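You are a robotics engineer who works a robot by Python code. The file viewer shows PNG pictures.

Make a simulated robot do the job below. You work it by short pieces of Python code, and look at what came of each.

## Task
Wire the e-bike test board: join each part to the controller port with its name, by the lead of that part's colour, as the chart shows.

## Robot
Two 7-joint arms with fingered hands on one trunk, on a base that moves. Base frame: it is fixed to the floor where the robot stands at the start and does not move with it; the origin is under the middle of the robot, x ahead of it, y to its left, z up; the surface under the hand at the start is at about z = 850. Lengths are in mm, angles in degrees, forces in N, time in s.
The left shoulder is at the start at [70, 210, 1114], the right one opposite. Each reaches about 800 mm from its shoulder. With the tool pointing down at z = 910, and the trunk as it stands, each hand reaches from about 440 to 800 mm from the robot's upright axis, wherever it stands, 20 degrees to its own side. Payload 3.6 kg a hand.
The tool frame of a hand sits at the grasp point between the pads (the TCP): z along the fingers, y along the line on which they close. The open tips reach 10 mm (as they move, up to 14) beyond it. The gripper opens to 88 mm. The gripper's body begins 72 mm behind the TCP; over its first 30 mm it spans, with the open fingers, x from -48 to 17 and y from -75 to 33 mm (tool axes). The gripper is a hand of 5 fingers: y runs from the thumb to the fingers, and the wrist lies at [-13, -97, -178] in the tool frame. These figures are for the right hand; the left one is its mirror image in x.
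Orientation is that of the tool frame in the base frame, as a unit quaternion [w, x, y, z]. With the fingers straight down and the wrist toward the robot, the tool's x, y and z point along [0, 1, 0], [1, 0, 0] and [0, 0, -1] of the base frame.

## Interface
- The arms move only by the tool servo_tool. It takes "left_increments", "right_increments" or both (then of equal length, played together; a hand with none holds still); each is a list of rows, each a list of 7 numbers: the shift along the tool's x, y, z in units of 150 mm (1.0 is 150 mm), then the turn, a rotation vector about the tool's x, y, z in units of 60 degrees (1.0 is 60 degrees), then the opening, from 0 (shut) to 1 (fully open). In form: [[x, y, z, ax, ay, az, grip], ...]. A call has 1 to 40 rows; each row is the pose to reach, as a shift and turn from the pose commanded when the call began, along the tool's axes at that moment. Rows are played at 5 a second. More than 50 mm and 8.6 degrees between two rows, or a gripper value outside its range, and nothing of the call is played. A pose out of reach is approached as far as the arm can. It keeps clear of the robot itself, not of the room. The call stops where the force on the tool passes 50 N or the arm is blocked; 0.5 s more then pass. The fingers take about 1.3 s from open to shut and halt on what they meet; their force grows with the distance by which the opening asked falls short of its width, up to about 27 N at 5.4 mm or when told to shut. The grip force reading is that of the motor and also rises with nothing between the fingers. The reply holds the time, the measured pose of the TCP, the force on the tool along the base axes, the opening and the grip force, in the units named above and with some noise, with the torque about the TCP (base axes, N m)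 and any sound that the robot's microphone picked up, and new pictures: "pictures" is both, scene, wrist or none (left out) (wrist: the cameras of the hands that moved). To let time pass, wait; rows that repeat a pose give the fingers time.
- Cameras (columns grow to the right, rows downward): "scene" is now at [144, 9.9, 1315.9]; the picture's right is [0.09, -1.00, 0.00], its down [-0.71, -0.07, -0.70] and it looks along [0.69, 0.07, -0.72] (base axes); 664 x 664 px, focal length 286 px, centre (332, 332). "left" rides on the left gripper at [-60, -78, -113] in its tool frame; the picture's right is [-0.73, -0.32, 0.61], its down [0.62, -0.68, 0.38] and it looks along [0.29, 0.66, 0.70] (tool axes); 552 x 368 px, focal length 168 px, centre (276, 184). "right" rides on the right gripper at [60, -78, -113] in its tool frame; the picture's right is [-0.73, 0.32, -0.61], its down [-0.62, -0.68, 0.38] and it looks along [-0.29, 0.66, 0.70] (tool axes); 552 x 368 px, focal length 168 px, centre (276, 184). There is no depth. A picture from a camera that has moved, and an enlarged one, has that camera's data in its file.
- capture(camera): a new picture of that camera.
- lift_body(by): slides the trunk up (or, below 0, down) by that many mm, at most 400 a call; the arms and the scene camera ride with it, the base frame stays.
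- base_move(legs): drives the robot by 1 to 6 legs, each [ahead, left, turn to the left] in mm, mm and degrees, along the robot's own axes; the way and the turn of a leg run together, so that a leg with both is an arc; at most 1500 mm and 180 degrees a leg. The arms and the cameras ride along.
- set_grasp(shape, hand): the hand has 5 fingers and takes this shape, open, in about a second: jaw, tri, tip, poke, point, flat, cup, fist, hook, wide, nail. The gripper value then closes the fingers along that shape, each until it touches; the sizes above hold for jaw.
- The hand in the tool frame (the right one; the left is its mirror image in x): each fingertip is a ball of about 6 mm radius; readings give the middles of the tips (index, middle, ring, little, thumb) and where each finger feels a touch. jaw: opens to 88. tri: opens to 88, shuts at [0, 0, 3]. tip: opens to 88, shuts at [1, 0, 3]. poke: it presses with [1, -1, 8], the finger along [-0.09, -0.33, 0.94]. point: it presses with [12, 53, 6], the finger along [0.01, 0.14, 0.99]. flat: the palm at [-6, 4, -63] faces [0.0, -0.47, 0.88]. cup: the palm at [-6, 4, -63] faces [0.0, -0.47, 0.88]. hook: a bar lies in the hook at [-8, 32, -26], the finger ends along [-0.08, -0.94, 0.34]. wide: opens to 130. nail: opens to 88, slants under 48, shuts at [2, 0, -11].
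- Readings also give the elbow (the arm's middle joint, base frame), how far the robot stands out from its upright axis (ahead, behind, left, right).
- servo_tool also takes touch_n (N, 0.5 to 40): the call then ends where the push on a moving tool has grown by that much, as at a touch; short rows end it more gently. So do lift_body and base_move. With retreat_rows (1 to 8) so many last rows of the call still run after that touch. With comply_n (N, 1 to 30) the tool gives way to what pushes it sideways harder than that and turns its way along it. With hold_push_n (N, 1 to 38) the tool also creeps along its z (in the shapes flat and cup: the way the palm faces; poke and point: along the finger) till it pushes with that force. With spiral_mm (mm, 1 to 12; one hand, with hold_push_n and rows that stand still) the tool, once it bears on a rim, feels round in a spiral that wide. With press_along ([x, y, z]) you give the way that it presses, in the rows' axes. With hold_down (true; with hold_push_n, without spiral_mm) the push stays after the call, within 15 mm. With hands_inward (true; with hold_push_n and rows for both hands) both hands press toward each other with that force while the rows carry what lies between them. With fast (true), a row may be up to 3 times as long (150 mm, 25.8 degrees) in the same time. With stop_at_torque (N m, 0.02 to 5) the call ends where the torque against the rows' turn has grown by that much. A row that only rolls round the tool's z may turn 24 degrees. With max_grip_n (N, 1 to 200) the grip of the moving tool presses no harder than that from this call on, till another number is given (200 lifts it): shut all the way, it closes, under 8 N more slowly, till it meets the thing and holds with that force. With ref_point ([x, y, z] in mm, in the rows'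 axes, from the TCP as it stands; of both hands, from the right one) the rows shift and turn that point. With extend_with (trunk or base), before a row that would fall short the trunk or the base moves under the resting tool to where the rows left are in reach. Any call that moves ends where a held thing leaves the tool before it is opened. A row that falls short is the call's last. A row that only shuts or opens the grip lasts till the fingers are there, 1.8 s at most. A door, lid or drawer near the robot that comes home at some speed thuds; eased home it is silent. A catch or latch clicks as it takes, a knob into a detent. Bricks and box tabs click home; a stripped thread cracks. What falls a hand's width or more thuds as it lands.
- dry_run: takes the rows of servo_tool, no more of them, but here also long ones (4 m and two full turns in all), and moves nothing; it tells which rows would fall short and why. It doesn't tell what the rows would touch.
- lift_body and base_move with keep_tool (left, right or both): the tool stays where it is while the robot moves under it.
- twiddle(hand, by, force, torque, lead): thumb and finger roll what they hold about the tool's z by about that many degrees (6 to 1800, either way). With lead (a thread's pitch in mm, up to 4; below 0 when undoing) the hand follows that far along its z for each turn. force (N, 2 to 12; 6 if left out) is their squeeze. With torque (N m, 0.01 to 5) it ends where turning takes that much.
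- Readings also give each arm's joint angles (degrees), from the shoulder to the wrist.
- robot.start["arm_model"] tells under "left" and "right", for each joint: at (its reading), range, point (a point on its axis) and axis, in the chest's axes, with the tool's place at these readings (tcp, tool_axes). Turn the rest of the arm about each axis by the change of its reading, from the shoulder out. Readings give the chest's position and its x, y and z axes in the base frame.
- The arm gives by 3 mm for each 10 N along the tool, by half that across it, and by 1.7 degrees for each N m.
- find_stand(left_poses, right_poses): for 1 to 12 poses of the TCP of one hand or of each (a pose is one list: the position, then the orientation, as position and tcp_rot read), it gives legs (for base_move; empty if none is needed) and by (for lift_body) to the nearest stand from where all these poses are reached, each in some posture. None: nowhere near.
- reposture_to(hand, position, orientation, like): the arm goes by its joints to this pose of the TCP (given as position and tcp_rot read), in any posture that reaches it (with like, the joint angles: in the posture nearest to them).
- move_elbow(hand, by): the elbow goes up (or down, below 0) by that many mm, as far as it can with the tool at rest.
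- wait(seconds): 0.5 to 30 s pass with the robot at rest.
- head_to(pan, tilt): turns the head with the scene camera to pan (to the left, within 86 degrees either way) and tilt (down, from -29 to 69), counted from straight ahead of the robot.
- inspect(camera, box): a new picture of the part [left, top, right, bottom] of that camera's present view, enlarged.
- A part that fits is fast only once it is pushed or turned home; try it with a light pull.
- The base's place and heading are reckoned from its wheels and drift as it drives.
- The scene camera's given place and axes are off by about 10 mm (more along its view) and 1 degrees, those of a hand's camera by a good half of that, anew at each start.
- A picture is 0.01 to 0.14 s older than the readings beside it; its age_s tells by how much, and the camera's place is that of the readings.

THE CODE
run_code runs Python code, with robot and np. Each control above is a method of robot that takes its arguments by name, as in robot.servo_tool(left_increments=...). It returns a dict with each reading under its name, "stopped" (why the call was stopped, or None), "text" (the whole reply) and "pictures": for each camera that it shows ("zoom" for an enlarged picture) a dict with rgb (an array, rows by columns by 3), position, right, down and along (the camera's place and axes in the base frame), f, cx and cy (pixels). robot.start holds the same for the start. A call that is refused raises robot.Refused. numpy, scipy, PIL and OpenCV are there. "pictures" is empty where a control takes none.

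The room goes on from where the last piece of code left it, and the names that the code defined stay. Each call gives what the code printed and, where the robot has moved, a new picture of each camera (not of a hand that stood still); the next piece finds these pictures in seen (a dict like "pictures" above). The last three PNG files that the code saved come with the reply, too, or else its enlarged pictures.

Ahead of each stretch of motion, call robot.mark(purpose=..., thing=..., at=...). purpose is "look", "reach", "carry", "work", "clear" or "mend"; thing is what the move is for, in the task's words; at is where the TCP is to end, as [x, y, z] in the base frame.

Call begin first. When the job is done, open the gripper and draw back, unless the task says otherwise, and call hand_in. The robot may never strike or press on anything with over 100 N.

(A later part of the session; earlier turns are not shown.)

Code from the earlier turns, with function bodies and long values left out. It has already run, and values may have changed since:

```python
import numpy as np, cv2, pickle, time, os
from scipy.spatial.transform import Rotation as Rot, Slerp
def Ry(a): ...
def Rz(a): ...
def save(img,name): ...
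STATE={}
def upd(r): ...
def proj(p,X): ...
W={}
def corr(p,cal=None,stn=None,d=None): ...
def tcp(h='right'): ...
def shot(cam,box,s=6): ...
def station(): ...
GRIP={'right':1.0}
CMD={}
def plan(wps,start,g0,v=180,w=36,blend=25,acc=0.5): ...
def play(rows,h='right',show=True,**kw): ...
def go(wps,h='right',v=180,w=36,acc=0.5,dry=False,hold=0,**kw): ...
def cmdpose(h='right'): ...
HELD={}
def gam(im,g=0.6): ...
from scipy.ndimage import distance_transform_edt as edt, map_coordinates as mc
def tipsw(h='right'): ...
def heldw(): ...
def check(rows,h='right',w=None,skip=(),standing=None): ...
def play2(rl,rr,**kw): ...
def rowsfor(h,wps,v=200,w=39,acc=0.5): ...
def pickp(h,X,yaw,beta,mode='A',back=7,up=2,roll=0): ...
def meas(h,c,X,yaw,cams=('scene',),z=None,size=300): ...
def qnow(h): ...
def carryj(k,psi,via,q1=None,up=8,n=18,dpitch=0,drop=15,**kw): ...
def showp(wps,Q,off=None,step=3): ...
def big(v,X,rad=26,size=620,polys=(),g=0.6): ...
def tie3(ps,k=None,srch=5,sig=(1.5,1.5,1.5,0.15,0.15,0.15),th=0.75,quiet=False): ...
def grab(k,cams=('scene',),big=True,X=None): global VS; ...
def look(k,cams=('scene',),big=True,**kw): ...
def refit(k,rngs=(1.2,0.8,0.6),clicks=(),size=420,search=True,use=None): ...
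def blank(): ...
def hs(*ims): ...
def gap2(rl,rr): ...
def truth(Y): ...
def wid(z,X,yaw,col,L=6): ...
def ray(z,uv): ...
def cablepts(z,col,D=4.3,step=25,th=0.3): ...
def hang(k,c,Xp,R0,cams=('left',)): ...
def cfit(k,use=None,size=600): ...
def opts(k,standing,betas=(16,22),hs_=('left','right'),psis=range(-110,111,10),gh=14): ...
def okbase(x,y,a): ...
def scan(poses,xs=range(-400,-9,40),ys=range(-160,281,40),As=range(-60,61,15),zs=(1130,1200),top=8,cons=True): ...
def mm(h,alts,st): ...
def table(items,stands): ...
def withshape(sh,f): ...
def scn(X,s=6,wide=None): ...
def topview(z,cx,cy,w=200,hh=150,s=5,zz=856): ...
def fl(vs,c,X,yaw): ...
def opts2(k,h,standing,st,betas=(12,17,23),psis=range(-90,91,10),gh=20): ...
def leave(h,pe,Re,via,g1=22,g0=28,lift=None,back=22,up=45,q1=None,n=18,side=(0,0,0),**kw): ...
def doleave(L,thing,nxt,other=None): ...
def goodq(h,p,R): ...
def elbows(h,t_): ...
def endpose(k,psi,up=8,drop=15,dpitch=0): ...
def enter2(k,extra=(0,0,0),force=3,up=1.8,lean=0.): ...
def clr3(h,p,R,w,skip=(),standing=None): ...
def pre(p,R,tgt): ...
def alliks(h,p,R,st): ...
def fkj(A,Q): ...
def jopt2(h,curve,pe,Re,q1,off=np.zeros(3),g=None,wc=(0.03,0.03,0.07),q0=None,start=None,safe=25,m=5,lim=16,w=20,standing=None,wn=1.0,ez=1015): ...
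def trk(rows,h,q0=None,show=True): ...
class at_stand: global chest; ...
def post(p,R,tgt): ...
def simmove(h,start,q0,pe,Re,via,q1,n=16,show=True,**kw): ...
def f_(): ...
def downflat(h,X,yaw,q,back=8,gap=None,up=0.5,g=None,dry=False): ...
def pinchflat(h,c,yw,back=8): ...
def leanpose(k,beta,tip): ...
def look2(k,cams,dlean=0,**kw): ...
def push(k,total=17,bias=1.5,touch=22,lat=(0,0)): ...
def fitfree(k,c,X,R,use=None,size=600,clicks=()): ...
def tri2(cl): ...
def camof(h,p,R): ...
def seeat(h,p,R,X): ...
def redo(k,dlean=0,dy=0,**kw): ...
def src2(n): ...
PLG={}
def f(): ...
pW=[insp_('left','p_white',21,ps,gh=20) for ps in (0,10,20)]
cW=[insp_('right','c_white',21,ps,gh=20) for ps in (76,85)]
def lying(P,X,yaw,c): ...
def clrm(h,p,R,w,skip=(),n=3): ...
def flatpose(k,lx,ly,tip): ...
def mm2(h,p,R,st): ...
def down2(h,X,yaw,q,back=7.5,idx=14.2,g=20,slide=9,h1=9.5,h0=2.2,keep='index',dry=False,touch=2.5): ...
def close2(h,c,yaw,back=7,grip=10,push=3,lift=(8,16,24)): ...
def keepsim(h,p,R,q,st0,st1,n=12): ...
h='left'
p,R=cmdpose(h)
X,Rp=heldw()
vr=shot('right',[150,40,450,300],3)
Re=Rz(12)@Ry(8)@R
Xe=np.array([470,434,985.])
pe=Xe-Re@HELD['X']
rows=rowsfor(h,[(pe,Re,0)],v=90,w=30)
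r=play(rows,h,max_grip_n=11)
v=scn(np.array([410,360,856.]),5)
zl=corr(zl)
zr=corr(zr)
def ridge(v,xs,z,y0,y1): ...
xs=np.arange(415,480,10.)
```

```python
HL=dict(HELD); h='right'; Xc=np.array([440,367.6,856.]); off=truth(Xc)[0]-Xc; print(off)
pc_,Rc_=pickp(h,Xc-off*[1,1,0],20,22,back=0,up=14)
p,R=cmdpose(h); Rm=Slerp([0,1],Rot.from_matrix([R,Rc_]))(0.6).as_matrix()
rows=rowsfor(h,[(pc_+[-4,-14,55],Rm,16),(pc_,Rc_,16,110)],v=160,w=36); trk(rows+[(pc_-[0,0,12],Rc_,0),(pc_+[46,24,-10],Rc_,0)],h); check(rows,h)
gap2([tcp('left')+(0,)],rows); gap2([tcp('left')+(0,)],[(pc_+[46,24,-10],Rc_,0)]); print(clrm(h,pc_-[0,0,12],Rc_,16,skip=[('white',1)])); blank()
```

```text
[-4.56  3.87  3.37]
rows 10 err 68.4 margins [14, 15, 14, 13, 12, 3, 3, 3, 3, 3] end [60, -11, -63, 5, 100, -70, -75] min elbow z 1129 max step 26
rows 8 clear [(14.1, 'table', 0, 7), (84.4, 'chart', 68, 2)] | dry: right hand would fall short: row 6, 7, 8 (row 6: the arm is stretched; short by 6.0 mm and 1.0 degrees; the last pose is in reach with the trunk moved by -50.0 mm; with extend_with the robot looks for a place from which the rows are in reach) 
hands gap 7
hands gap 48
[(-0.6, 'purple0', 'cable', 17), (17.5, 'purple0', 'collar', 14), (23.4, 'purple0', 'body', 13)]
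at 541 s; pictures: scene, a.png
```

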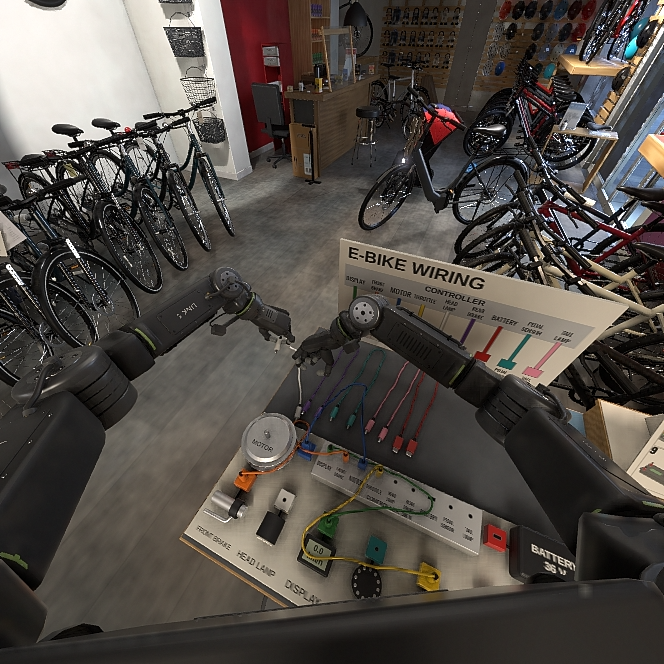

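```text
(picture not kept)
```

```python
HELD['h']='right'; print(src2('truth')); print(truth(Xc)[0]-Xc)
items=[('pin%d'%yw_,'right',[pickp('right',Xc,yw_,22,back=0,up=2)]) for yw_ in (5,15)]+[('end%d'%yw_,'right',[pickp('right',Xc+[44,22,0],yw_,b_,back=0,up=2)]) for yw_,b_ in ((5,22),(15,22),(5,8))]+[('twin','right',[pickp('right',np.array([428,367,856.]),22,22)]),('L','left',[tcp('left')]),('pW','left',pW),('cW','right',cW)]
table(items,[(-10,73,a,z) for a in (28,36,45) for z in (1150,1200,1250,1300)]); blank()
```

```text
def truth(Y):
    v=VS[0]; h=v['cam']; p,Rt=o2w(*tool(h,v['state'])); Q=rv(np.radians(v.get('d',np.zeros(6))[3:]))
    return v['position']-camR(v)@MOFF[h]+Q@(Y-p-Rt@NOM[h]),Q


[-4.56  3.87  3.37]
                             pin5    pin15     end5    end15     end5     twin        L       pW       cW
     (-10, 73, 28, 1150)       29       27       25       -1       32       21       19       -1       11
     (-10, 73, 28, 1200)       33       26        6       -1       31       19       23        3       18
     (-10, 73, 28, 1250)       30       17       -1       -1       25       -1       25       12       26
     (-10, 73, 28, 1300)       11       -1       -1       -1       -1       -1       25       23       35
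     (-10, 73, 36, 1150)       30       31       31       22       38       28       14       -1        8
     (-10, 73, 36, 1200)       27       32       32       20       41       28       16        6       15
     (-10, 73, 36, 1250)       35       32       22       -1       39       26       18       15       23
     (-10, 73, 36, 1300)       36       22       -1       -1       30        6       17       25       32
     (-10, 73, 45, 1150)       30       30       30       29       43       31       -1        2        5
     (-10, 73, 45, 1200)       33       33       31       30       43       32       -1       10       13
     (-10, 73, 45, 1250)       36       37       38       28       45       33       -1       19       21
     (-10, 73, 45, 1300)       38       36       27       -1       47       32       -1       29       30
at 541 s; pictures: a.png
```

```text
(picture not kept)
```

```python
pc_,Rc_=pickp('right',Xc+[-1,-1,0],10,14,back=0,up=14)
robot.mark(purpose='mend',thing='white lead: draw its free plug clear of the purple plug',at=[float(x) for x in pc_-[0,0,12]])
r=upd(robot.lift_body(by=-115,keep_tool='both')); CMD.clear(); print(r['stopped'],station(),tcp('left')[0],tcp('right')[0],qnow('left'),qnow('right'))
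h='right'; p,R=cmdpose(h); Rm=Slerp([0,1],Rot.from_matrix([R,Rc_]))(0.6).as_matrix()
rows=rowsfor(h,[(pc_+[-6,-32,62],Rm,16),(pc_+[0,-6,20],Rc_,16),(pc_,Rc_,16,100)],v=160,w=36); t_=trk(rows+[(pc_-[0,0,12],Rc_,0),(pc_+[44,22,-10],Rc_,0)],h); d=check(rows,h)
gap2([tcp('left')+(0,)],rows); blank()
```

```text
None (np.float64(-9.984767516986107), np.float64(73.74171533721787), np.float64(28.549662567103383), np.float64(1189.3)) [480.61 435.15 976.8 ] [426.32 322.06 981.6 ] [ 78.6  25.8 -74.1  61.  -70.6  74.6 101.5] [ 60.   23.3 -53.4  87.3  86.6 -76.1  -4.5]
rows 9 err 0.0 margins [7, 9, 12, 15, 17, 18, 19, 20, 17] end [64, 4, -66, 40, 93, -64, -44] min elbow z 1042 max step 24
rows 7 clear [(14.0, 'table', 0, 6), (99.3, 'motor', 2, 1), (102.7, 'chart', 68, 0)] | dry: every row is in reach 
hands gap 17
at 543 s; pictures: scene, a.png
```

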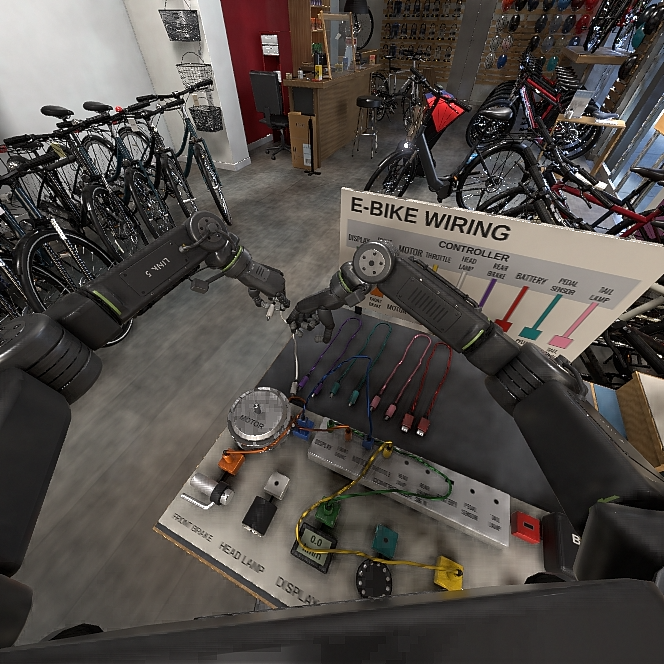

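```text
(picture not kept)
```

```python
r=play(rows,h,max_grip_n=200); HELD['h']='right'
vs=grab(None,('left','scene'),X=Xc+[0,0,4]); T_=np.array([truth(x)[0] for x in tipsw(h)]); print(T_)
xs=np.array([428,434,440.,446])
for v_ in vs:
    try: print(v_['cam'],ridge(v_,xs,856,356,378).round(1))
    except Exception as e: print(e)
cb=np.array([[x,np.interp(x,[415,425,435,445,455,465],[354.7,359.3,364.7,370.8,377.4,384.3]),856] for x in range(420,465,5)])
save(hs(*[big(v_,Xc+[0,0,5],rad=32,size=620,polys=[t+np.array([[x,y,z] for x in(-.3,.3) for y in(-.3,.3) for z in(-.3,.3)]) for t in list(T_)+list(cb)]) for v_ in vs]),'a')
```

```text
t 545.9 stop  | p [438.4 368.3 857.7] F [0.2, -0.3, 0.7] w 16.2 g 0.0 q [58, 13, -64, 66, 83, -64, -28]
right no features
left tie [ 2.06  1.32  0.6  -0.09 -0.03  0.1 ] n 4  bad {}
scene tie [ 1.05  0.05 -0.19  0.    0.09  0.  ] n 10  bad {}
[[438.15 382.17 868.43]
 [443.48 355.39 869.85]]
right [360.1 363.2 368.1 357.6]
left [361.4 364.9 366.9 371.4]
scene [361.1 364.  367.4 361.4]
at 546 s; pictures: scene, right, a.png
```

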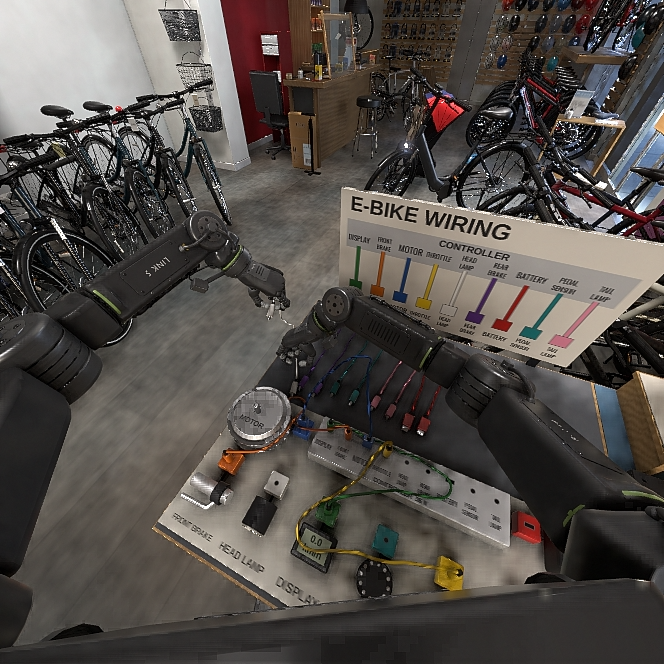

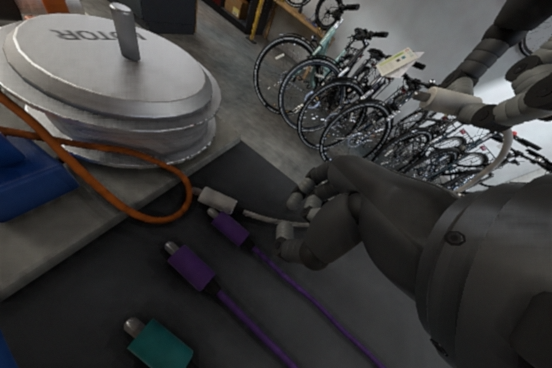

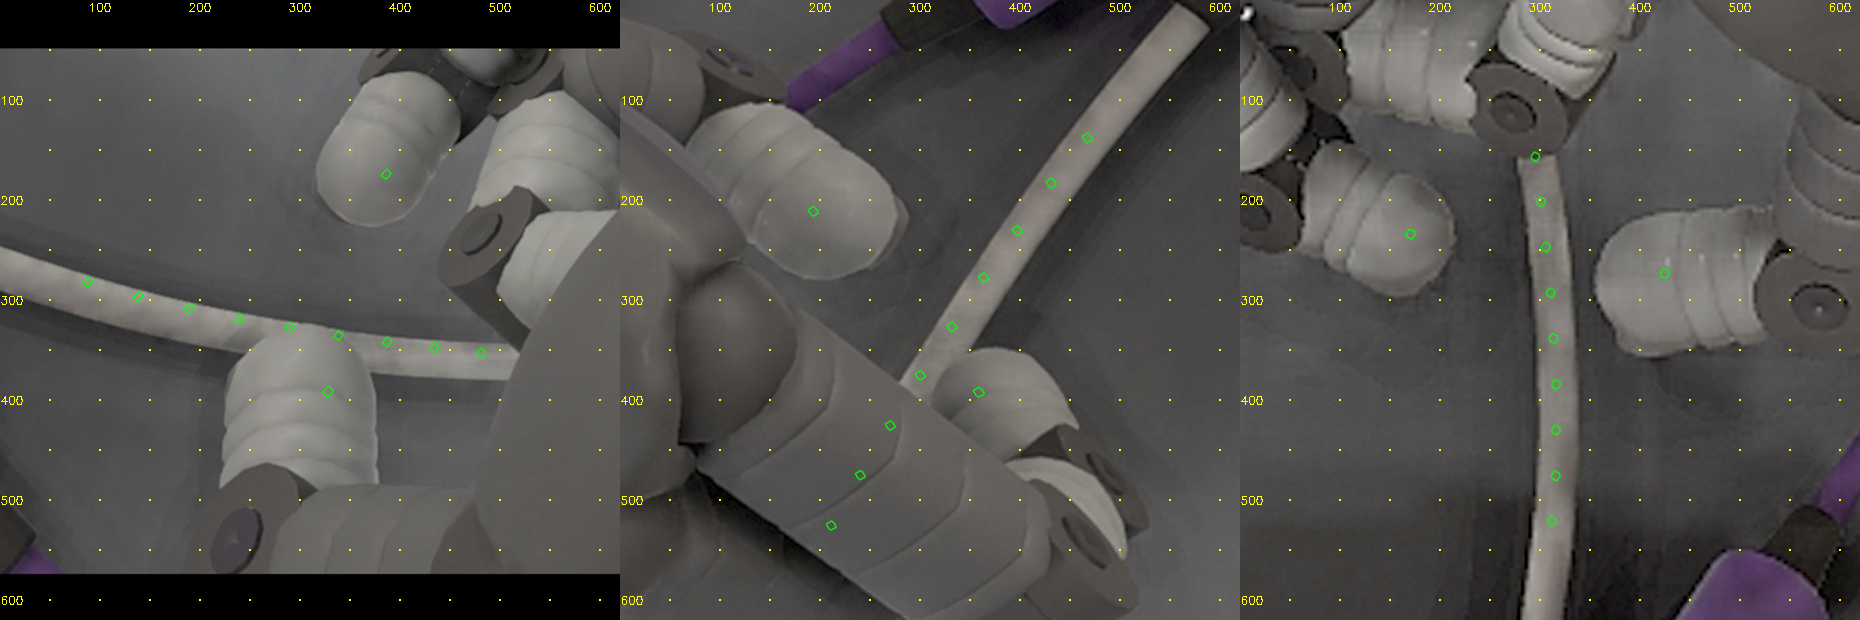

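```python
p,R=cmdpose(h)
r=play([(p+[0,-0.6,-d],R,GRIP[h]) for d in (4,8,10.5,13)],h,touch_n=2,max_grip_n=5)
p,R=tcp(h); r=play([(p+[0,0,0.3],R,0)]*2,h,max_grip_n=5); print(r['right_fingertips'])
r=go([(p+[3,1.5,2.5],R,0),(p+[42,22,2.5],R,0)],h,v=60,acc=0.3,max_grip_n=5); print(r['right_fingertips'])
vs=grab(None,('left','scene'),X=np.array([430,368,858.]))
save(hs(*[big(v_,np.array([435,370,858.]),rad=55,size=620) for v_ in vs]),'a')
```

```text
t 547.0 stop  | p [438.8 368.  844.5] F [0.2, 0.4, 2.1] w 16.3 g 0.1 q [57, 13, -64, 65, 83, -64, -30]
   > right_touch: [[-2.2, 10.5, -4.5], -, -, -, [-0.3, -10.3, -5.8]]
t 548.1 stop  | p [439.9 369.9 846.7] F [0.9, 0.5, 2.7] w 0.0 g 1.9 q [57, 13, -64, 64, 83, -64, -29]
   > right_touch: [-, -, -, -, [-0.9, -3.9, -3.8]]
[[2.6, 4.6, -9.0], [-7.4, -2.6, -40.2], [-21.2, -6.3, -47.2], [-30.8, -6.5, -51.0], [2.4, -7.4, -11.1]]
t 550.0 stop  | p [479.2 389.9 845.4] F [-0.1, -0.2, 0.0] w 0.0 g 5.1 q [62, 4, -61, 43, 87, -66, -42]
   > right_touch: [-, -, -, -, [1.1, -3.5, -3.8]]
[[3.6, 4.0, -9.9], [-7.5, -2.3, -47.4], [-21.4, -3.3, -55.1], [-31.6, -4.8, -58.6], [2.7, -9.3, -10.1]]
right no features
left tie [ 2.08  1.34  0.57 -0.08 -0.03  0.1 ] n 4  bad {}
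scene tie [ 1.06  0.04 -0.2   0.01  0.09 -0.  ] n 11  bad {}
at 550 s; pictures: scene, right, a.png
```

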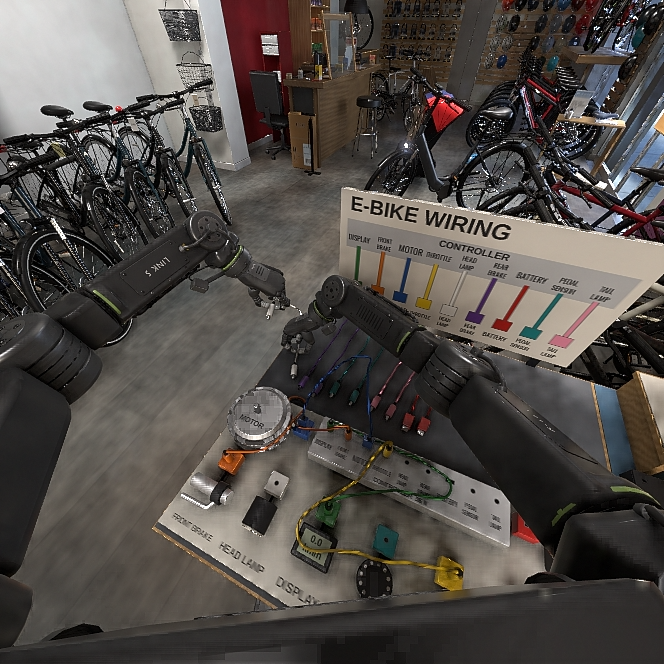

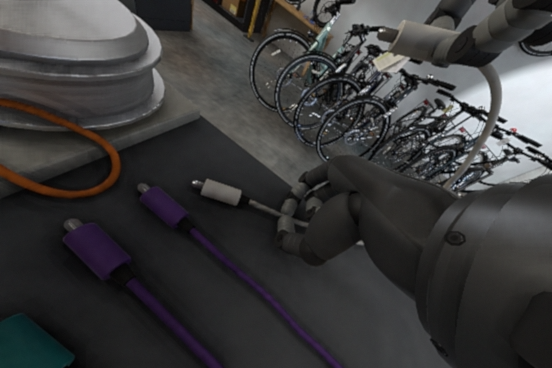

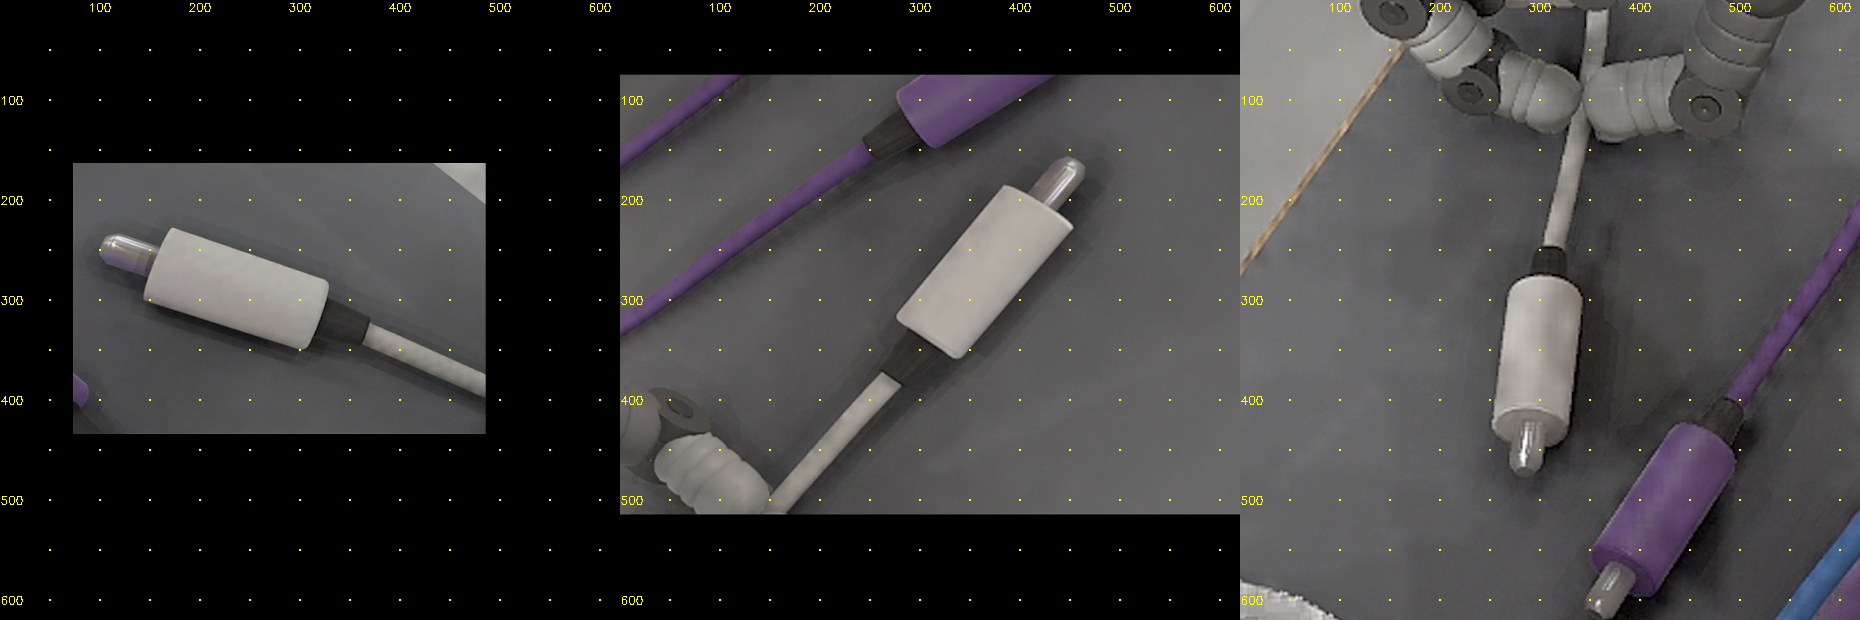

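```python
X2,y2=fl(vs[1:],'white',[424,369,856],22); print(X2,y2); PLG['white',1]=(X2,y2)
ph,Rh=pickp(h,X2+[-1.5,-1,0],y2,23,up=14,back=7.5); p,R=cmdpose(h)
print(clrm(h,ph-[0,0,12],Rh,22,skip=[('white',1)]))
rows=[(p,R,14/88)]+plan([(p+[-6,-3,12],R,20),(ph+[3,1,3],Rh,22),(ph,Rh,22)],(p,R),14/88,90,30,acc=0.3); t_=trk(rows+[(ph-[0,0,12],Rh,0)],h); gap2([tcp('left')+(0,)],rows)
if min(x[2] for x in t_)>4:
    robot.mark(purpose='reach',thing='white lead (HEAD LAMP), right plug',at=[float(x) for x in ph-[0,0,12]])
    r=play(rows,h,max_grip_n=200); Xm,ym,qm=meas('right','white',X2,y2,cams=('left','scene'),size=560)
```

```text
[425.6  367.63 855.66] 23.397583081044022
[(0.0, 'purple0', 'cable', 17), (9.3, 'purple0', 'collar', 15), (14.6, 'purple0', 'body', 14)]
rows 7 err 0.0 margins [16, 15, 13, 8, 4, 4, 5] end [64, 2, -68, 39, 101, -76, -51] min elbow z 1056 max step 4
hands gap 22
t 552.5 stop  | p [431.  368.6 858.4] F [0.7, 0.2, 0.1] w 21.6 g 0.0 q [65, 4, -70, 44, 103, -76, -49]
right no features
left tie [ 2.    1.32  0.67 -0.08 -0.04  0.1 ] n 4  bad {}
scene tie [ 0.15  0.02 -0.34  0.01 -0.01  0.  ] n 9  bad {}
plug [429.2  358.22 855.48] yaw 23.1 shift [0.76 2.51 0.26] tips(up,side,fwd) [[14.2, 24.9, -8.5], [15.6, -9.3, -9.6]]
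at 552 s; pictures: scene, right, a.png
```

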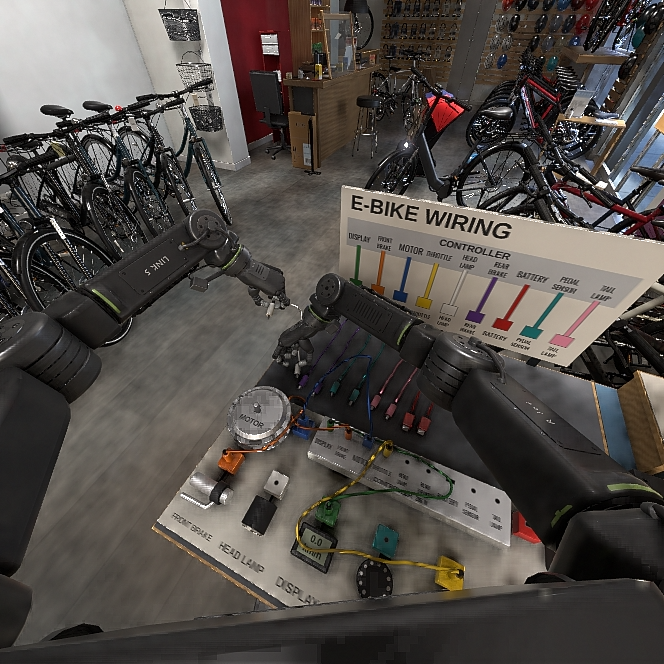

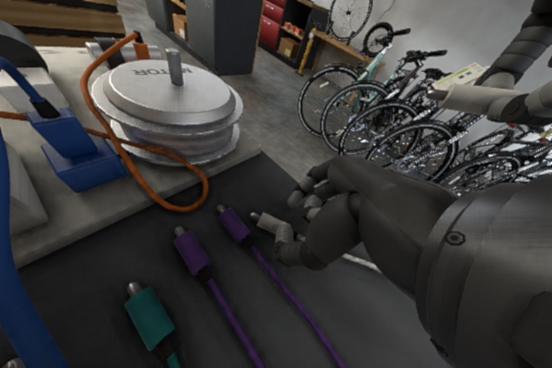

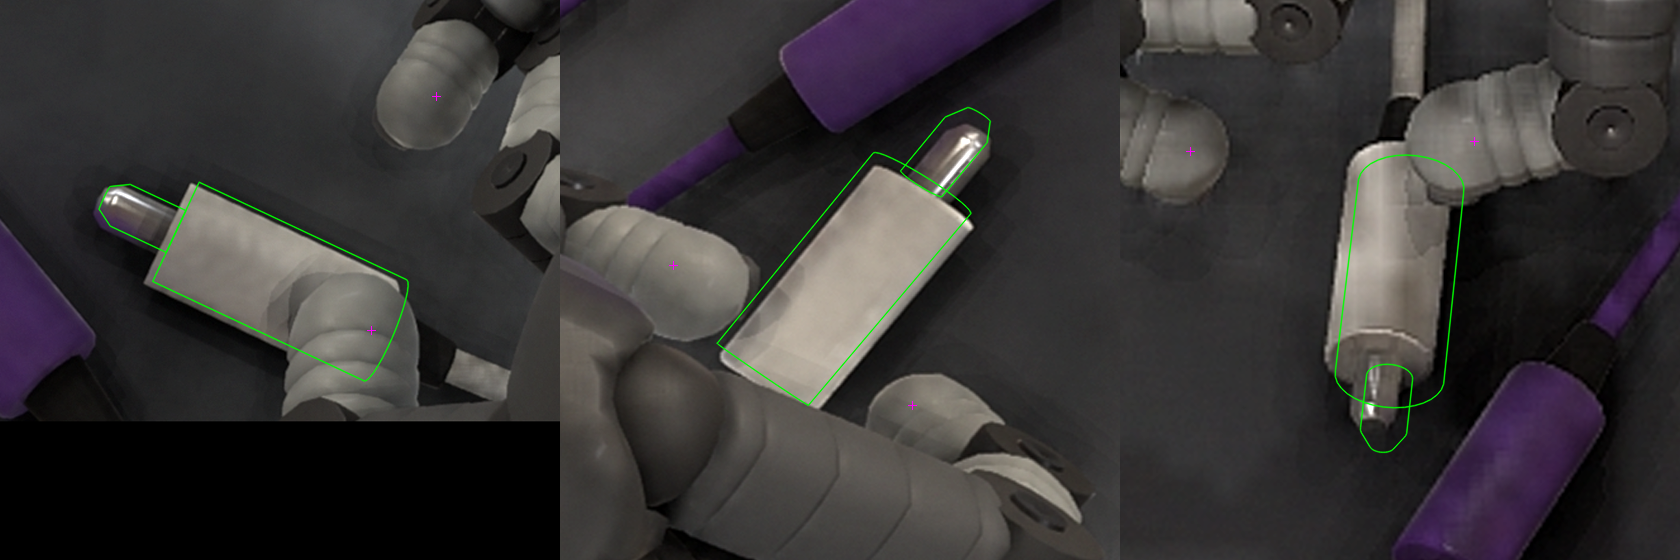

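```python
r=down2('right',Xm,ym,qm,idx=0,g=21.5,slide=0,back=8,h1=9)
Xm2,ym2,qm2=meas('right','white',Xm,ym,cams=('left','scene'),size=560)
```

```text
rows 7 err 0.0 margins [6, 6, 7, 7, 8, 8, 8] end [67, 5, -78, 41, 111, -73, -52] min elbow z 1065 max step 1
t 554.8 stop stopped in row 7 (right hand): the force on the tool changed by as much as  | p [431.4 361.5 846.2] F [-0.1, 0.3, 2.1] w 21.6 g 0.0 q [66, 6, -77, 43, 109, -72, -51]
   > right_touch: [-, -, -, -, [-1.4, -14.9, -4.7]]
   tips now [[2.0, 18.2, -6.1], [3.4, -16.0, -7.2]]
right no features
left tie [ 1.6   1.69 -0.02  0.03 -0.    0.09] n 6  bad {}
scene tie [ 0.14  0.02 -0.3   0.01 -0.    0.  ] n 9  bad {}
plug [427.4  359.86 855.72] yaw 23.2 shift [0.11 0.23 0.14] tips(up,side,fwd) [[2.8, 17.5, -8.5], [2.2, -17.0, -7.8]]
at 555 s; pictures: scene, right, a.png
```

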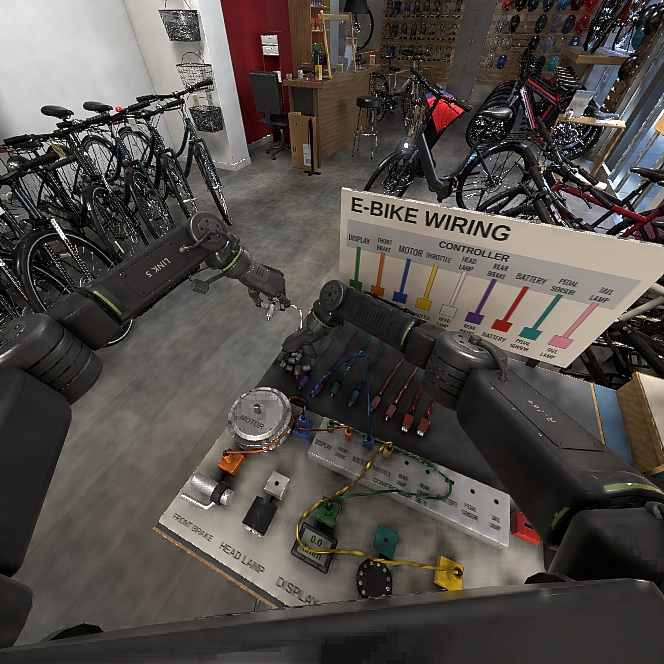

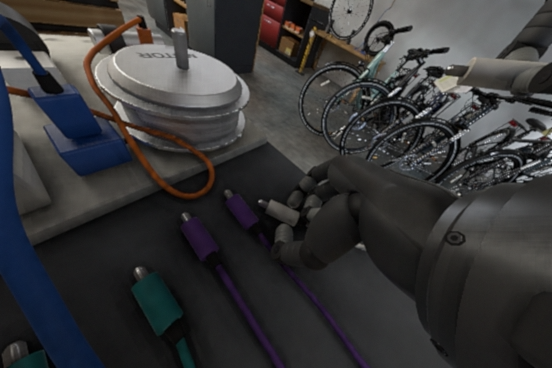

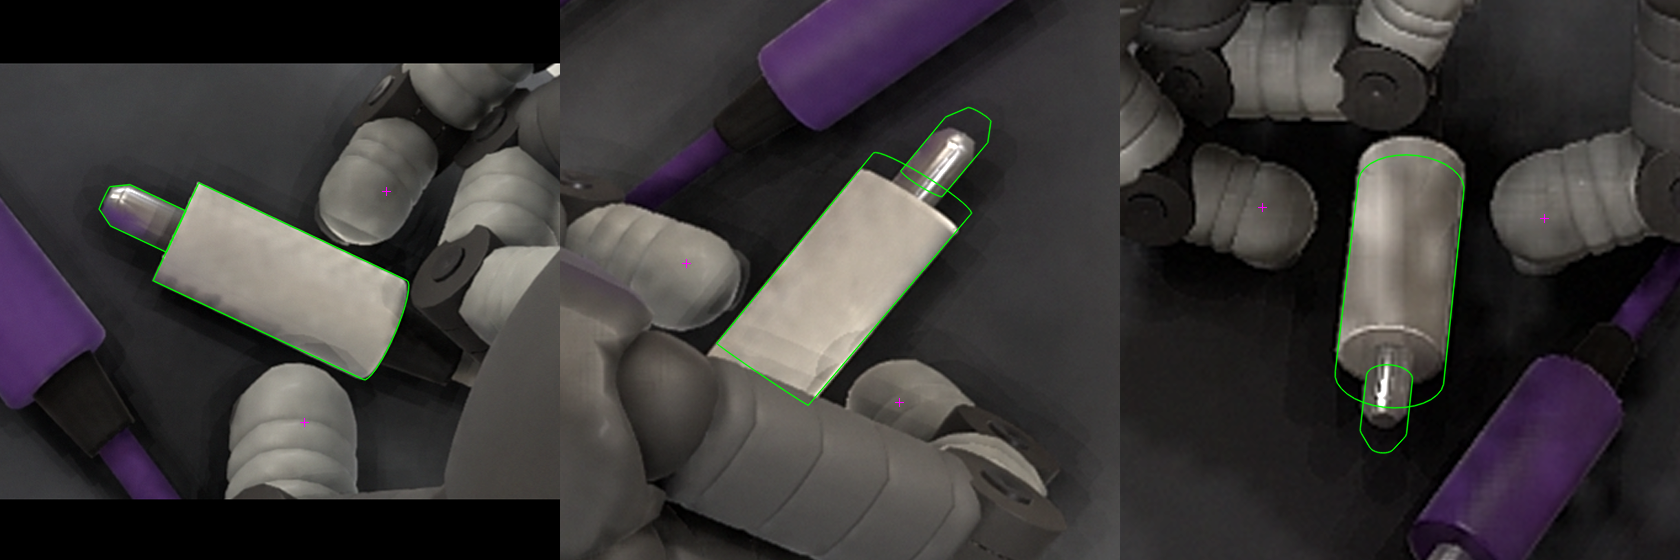

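```python
r=close2('right','white',ym2,back=8)
look(None,('left','scene'),size=560); HR=dict(HELD); print(STATE['right_grasp_force'],STATE['left_grasp_force'])
```

```text
t 556.6 stop  | p [431.6 361.6 847. ] F [0.3, 0.1, 3.0] w 7.6 g 5.1 q [66, 5, -77, 42, 109, -72, -51]
   > right_touch: [[3.5, 5.2, -9.9], -, -, -, [2.7, -9.2, -10.4]]
   [2.4, 7.9, -10.3] [1.4, -12.8, -11.5]
t 557.8 stop  | p [432.5 361.2 868.7] F [0.1, -0.2, 0.1] w 6.1 g 4.4 q [68, 7, -76, 47, 109, -73, -48]
   > right_touch: [[3.0, 3.7, -10.5], -, -, -, [2.0, -8.1, -11.2]]
   [4.3, 8.4, -9.8] [2.1, -12.8, -11.6]
right no features
left tie [ 1.52  1.6   0.04  0.03 -0.    0.1 ] n 5  bad {}
scene tie [ 0.14  0.03 -0.3   0.01 -0.01  0.01] n 9  bad {}
pts [('r', 0, 48), ('r', 1, 24), ('l', 0, 33), ('l', 1, 10), ('s', 0, 15)] shift [1.53 0.89 0.22] sd tip [0.18 0.25 0.38] sd ang [0.77 1.2 ]
held: pitch 23.7 skew -4.9 pinch (h,side,fwd) [ 2.17 -0.05 -7.23]
4.4 5.1
at 558 s; pictures: scene, right, a.png
```

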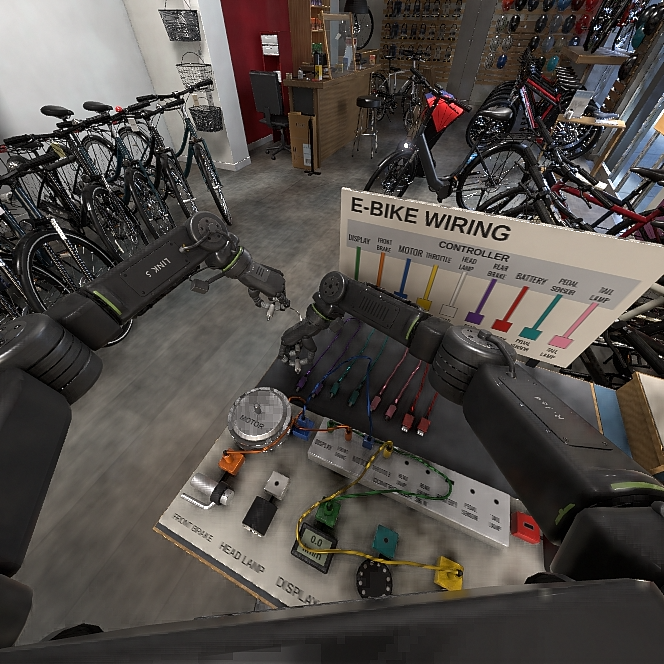

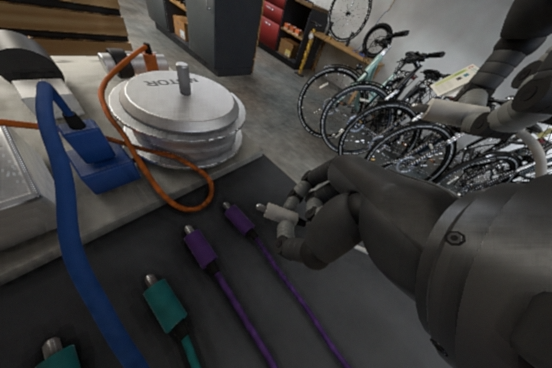

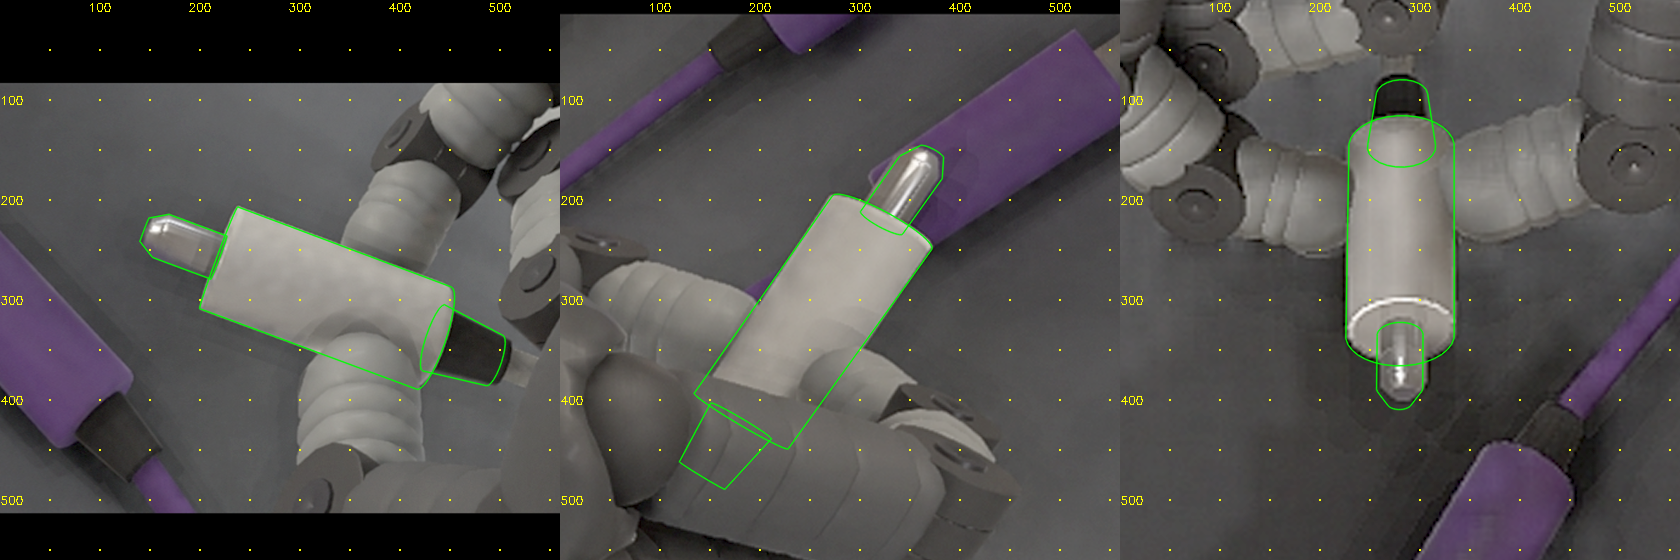

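```python
def use(H):
    HELD.clear(); HELD.update(H)
robot.mark(purpose='carry',thing='white lead to the HEAD LAMP sockets',at=[float(x) for x in W['c_white']+[0,0,45]])
r=upd(robot.lift_body(by=125)); CMD.clear(); print(r['stopped'],station(),tcp('left')[0],tcp('right')[0],r['left_gripper_width'],r['right_gripper_width'])
use(HL); grab(None,('scene',),X=heldw()[0]); HELD['X0'],HELD['R0']=HELD['Xin'].copy(),HELD['Rin'].copy(); refit(None,size=500); HL=dict(HELD)
pe,Re=endpose('p_white',8); print(alliks('left',pe,Re,station())[:8])
use(HR); pe,Re=endpose('c_white',82); print(alliks('right',pe,Re,station())[:8]); print(qnow('left'),qnow('right'))
```

```text
None (np.float64(-8.595397656155754), np.float64(72.6283190062484), np.float64(28.549662567103383), np.float64(1313.6)) [ 482.11  434.93 1101.9 ] [432.1  361.41 992.2 ] 6.6 6.1
left tie [ 1.29  0.82  1.   -0.04  0.04  0.1 ] n 5  bad {}
scene tie [ 0.5   0.05 -0.22 -0.02  0.05 -0.  ] n 5  bad {}
pts [('l', 0, 52), ('l', 1, 22), ('s', 0, 42), ('s', 1, 12)] shift [ 1.1  -0.65 -0.75] sd tip [0.46 0.38 0.58] sd ang [0.38 0.67]
held: pitch 4.8 skew -2.1 pinch (h,side,fwd) [ 2.71  0.09 -9.05]
[(27, [-3, 57, -69, 117, -135, -28, 69], 1125), (27, [4, 59, -78, 117, -128, -32, 64], 1130), (27, [12, 59, -88, 117, -122, -35, 59], 1135), (27, [20, 59, -98, 117, -116, -39, 56], 1140), (27, [28, 58, -107, 117, -112, -43, 53], 1145), (27, [35, 56, -116, 117, -108, -47, 51], 1150), (27, [-39, 29, -18, 117, -53, 32, -28], 1085), (27, [-37, 33, -22, 117, -46, 29, -34], 1088)]
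[(32, [54, 71, -111, 112, -8, 40, -31], 1230), (32, [42, 72, -97, 112, -16, 40, -25], 1219), (32, [29, 72, -82, 112, -23, 42, -19], 1207), (32, [17, 71, -67, 112, -30, 44, -13], 1195), (32, [7, 69, -55, 112, -36, 46, -8], 1182), (32, [-1, 66, -44, 112, -42, 49, -4], 1169), (29, [-7, 63, -36, 112, -47, 52, 0], 1156), (26, [-12, 59, -29, 112, -52, 55, 4], 1143)]
[ 78.5  25.8 -74.   61.3 -70.8  74.6 101.7] [ 68.3   7.8 -78.   47.9 110.8 -72.3 -47.6]
at 560 s; pictures: scene, right, left, a.png
```

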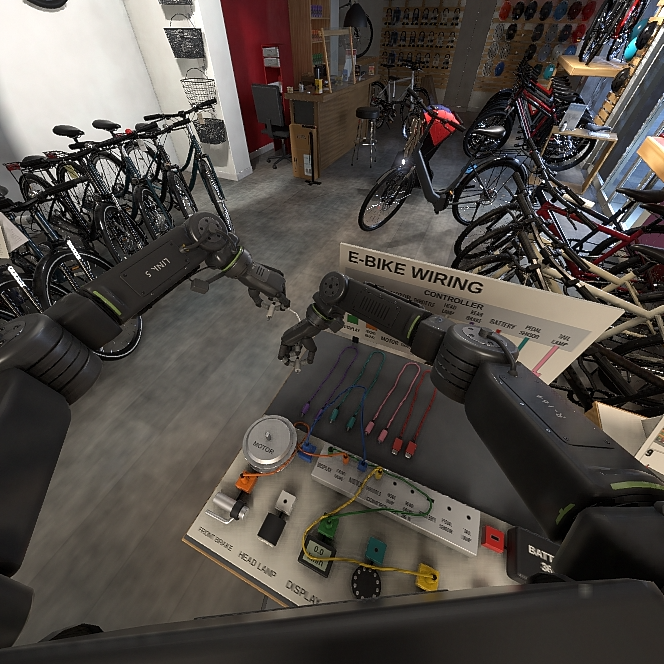

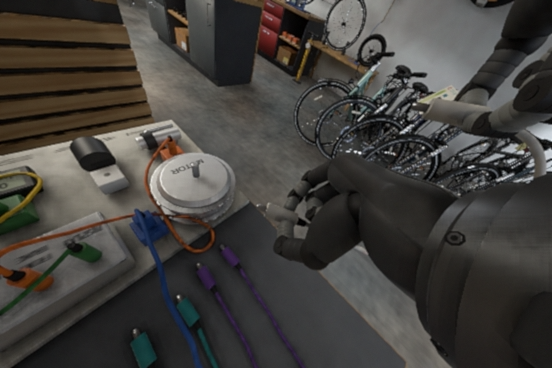

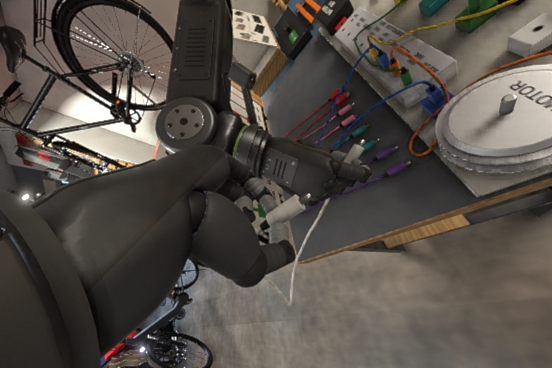

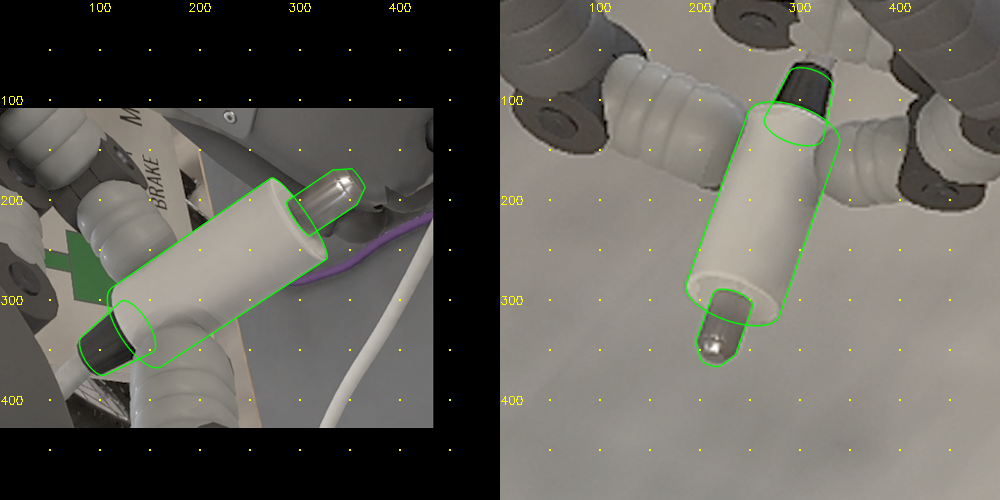

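```python
pl_,Rl_=cmdpose('left'); pr2,Rr2=cmdpose('right')
r=play2([(pl_,Rl_,0)]*2,[(pr2,Rr2,0)]*2,max_grip_n=20); print(r['left_fingertips'],r['right_fingertips']); print(r['text'][:1500]); blank()
```

```text
t 560.9 stop  | p [ 482.5  435.9 1101.1] F [0.0, -0.9, 0.5] w 6.6 g 9.4 q [79, 26, -74, 61, -71, 75, 102]
   > left_touch: [[-3.5, 4.9, -9.9], -, -, -, [-2.2, -8.4, -11.1]]
t 560.9 stop  | p [431.9 360.6 992.6] F [-0.4, 0.4, -0.7] w 6.3 g 9.2 q [68, 8, -78, 48, 111, -72, -48]
   > right_touch: [[3.0, 4.2, -9.8], -, -, -, [1.9, -7.8, -10.4]]
[[-2.8, 7.9, -10.4], [7.0, -2.1, -48.9], [21.1, -4.0, -55.0], [30.9, -4.9, -58.7], [-2.2, -11.6, -12.2]] [[3.4, 8.4, -10.1], [-6.5, -2.1, -48.9], [-20.8, -3.7, -54.7], [-30.7, -4.6, -59.2], [1.6, -12.7, -11.7]]
time: 560.9
left_position: [479.3, 440.3, 1101.1]
left_tcp_rot: [-0.004, 0.988, 0.124, 0.088]
left_force: [0.0, -0.9, 0.5]
left_mean force: [0.18, 0.04, -0.05]
left_moment: [0.01, 0.01, -0.03]
left_gripper_width: 6.6
left_grasp_force: 9.4
left_shape: nail
left_fingertips: [[-2.8, 7.9, -10.4], [7.0, -2.1, -48.9], [21.1, -4.0, -55.0], [30.9, -4.9, -58.7], [-2.2, -11.6, -12.2]]
left_touch: [[-3.5, 4.9, -9.9], -, -, -, [-2.2, -8.4, -11.1]]
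left_joint angles: [78.6, 25.8, -73.9, 61.2, -70.7, 74.7, 101.6]
left_elbow: [142.5, 523.0, 1263.8]
right_position: [429.4, 364.5, 992.6]
right_tcp_rot: [-0.195, -0.203, 0.959, -0.041]
right_force: [-0.4, 0.4, -0.7]
right_mean force: [0.02, -0.01, -0.42]
right_moment: [0.0, 0.04, -0.01]
right_gripper_width: 6.3
right_grasp_force: 9.2
right_shape: nail
right_fingertips: [[3.4, 8.4, -10.1], [-6.5, -2.1, -48.9], [-20.8, -3.7, -54.7], [-30.7, -4.6, -59.2], [1.6, -12.7, -11.7]]
right_touch: [[3.0, 4.2, -9.8], -, -, -, [1.9, -7.8, -10.4]]
right_joint angles: [68.3, 7.9, -78.0, 48.0, 110.8, -72.3, -47.5]
right_elbow: [409.7, 48.3, 1205.2]
left joints allow a turn about the tool's z of: [10.0, -50.0]
right joints allow a turn about the tool's z of: [140.0, -10.0]
trunk travel left (down, up): [-851.0, 89.0]
robot x, y, heading: [-8.9, 70.8, 29.1]
stands out: [667.0, 267.0, 393.0, 297.0]
chest position: [-8.5, 72.3, 1313.6]
chest axes: [[0.8727, 0.4882, -0.0039], [-0.4882, 0.8727, -0.0005], [0.0032, 0.0023, 1.0]]
head pan, tilt: [-5.0, 47.0]
at 561 s; pictures: scene, a.png
```

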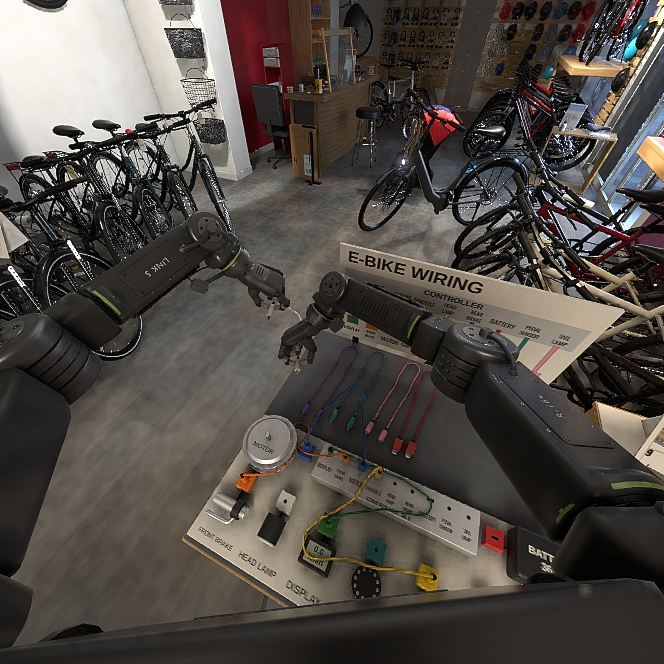

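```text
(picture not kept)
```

```python
use(HL); wl,Ql=carryj('p_white',6,[[400,410,1125],[270,330,1095],[205,278,1020]],q1=[12,59,-88,117,-122,-35,59],up=10,dpitch=16,drop=20); showp(wl[:-1],Ql)
rl=rowsfor('left',wl,v=170); tl=trk(rl,'left'); check(rl,'left',w=13)
use(HR); wr,Qr=carryj('c_white',82,[[420,310,1050],[355,180,1075],[318,88,1020]],q1=[42,72,-97,112,-16,40,-25],up=10,dpitch=0,drop=20); showp(wr[:-1],Qr)
rr=rowsfor('right',wr,v=170); tr=trk(rr,'right'); check(rr,'right',w=13); gap2(rl,rr)
n=max(len(rl),len(rr)); print([round(np.linalg.norm(rl[min(i,len(rl)-1)][0]-rr[min(i,len(rr)-1)][0])) for i in range(n)]); blank()
```

```text
[ 414.  410. 1114.] z [ 0.3 -0.1 -0.9] [71, 41, -70, 87, -69, 65, 102]
   [ 349.  378. 1108.] z [ 0.4 -0.1 -0.9] [63, 53, -67, 108, -67, 55, 99]
   [ 293.  343. 1088.] z [ 0.5 -0.2 -0.8] [53, 62, -66, 122, -66, 45, 90]
   [ 263.  314. 1054.] z [ 0.6 -0.2 -0.7] [43, 65, -67, 128, -68, 35, 78]
   [251. 290. 995.] z [ 0.8 -0.2 -0.6] [29, 64, -71, 129, -77, 16, 63]
   [199. 272. 938.] z [ 0.9  0.1 -0.4] [10, 63, -79, 128, -95, -15, 46]
rows 16 err 0.1 margins [8, 12, 17, 22, 27, 31, 24, 19, 16, 15, 14, 15, 16, 18, 20, 21] end [19, 62, -91, 123, -99, -21, 51] min elbow z 1151 max step 13
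rows 16 clear [(23.1, 'lamp', 18, 15), (34.0, 'fbrake', 69, 13), (71.9, 'axle', 17, 10)] | dry: every row is in reach 
   [ 415.  313. 1036.] z [-0.1  0.  -1. ] [69, 30, -82, 91, 92, -51, -28]
   [ 390.  257. 1054.] z [ 0.1  0.4 -0.9] [62, 49, -82, 119, 70, -32, -21]
   [ 379.  213. 1054.] z [ 0.3  0.6 -0.7] [49, 63, -80, 128, 51, -9, -28]
   [ 354.  157. 1038.] z [ 0.4  0.8 -0.5] [40, 73, -86, 128, 37, 17, -39]
   [ 323.  104. 1007.] z [ 0.3  0.9 -0.4] [41, 77, -96, 124, 15, 33, -38]
   [315.  81. 949.] z [ 0.1  0.9 -0.4] [49, 72, -104, 113, -13, 40, -27]
rows 20 err 0.0 margins [11, 16, 24, 32, 39, 32, 25, 20, 17, 16, 15, 15, 17, 19, 22, 25, 29, 32, 34, 34] end [44, 70, -101, 110, -13, 41, -29] min elbow z 1206 max step 14
rows 20 clear [(28.1, 'c_yellow', 0, 19), (46.5, 'ctrl', 69, 15), (72.1, 'chart', 68, 0)] | dry: every row is in reach 
hands gap 17
[137, 128, 118, 115, 117, 120, 124, 130, 136, 144, 156, 175, 194, 207, 211, 211, 210, 209, 208, 208]
at 561 s; pictures: scene, a.png
```

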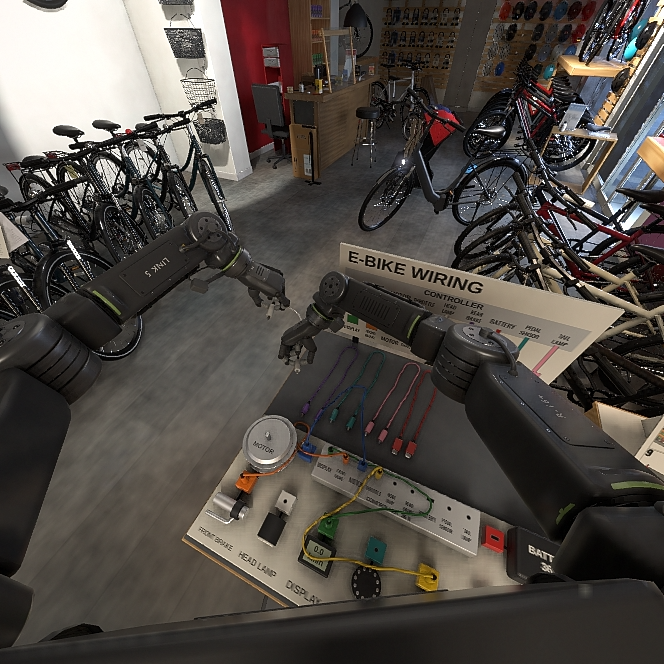

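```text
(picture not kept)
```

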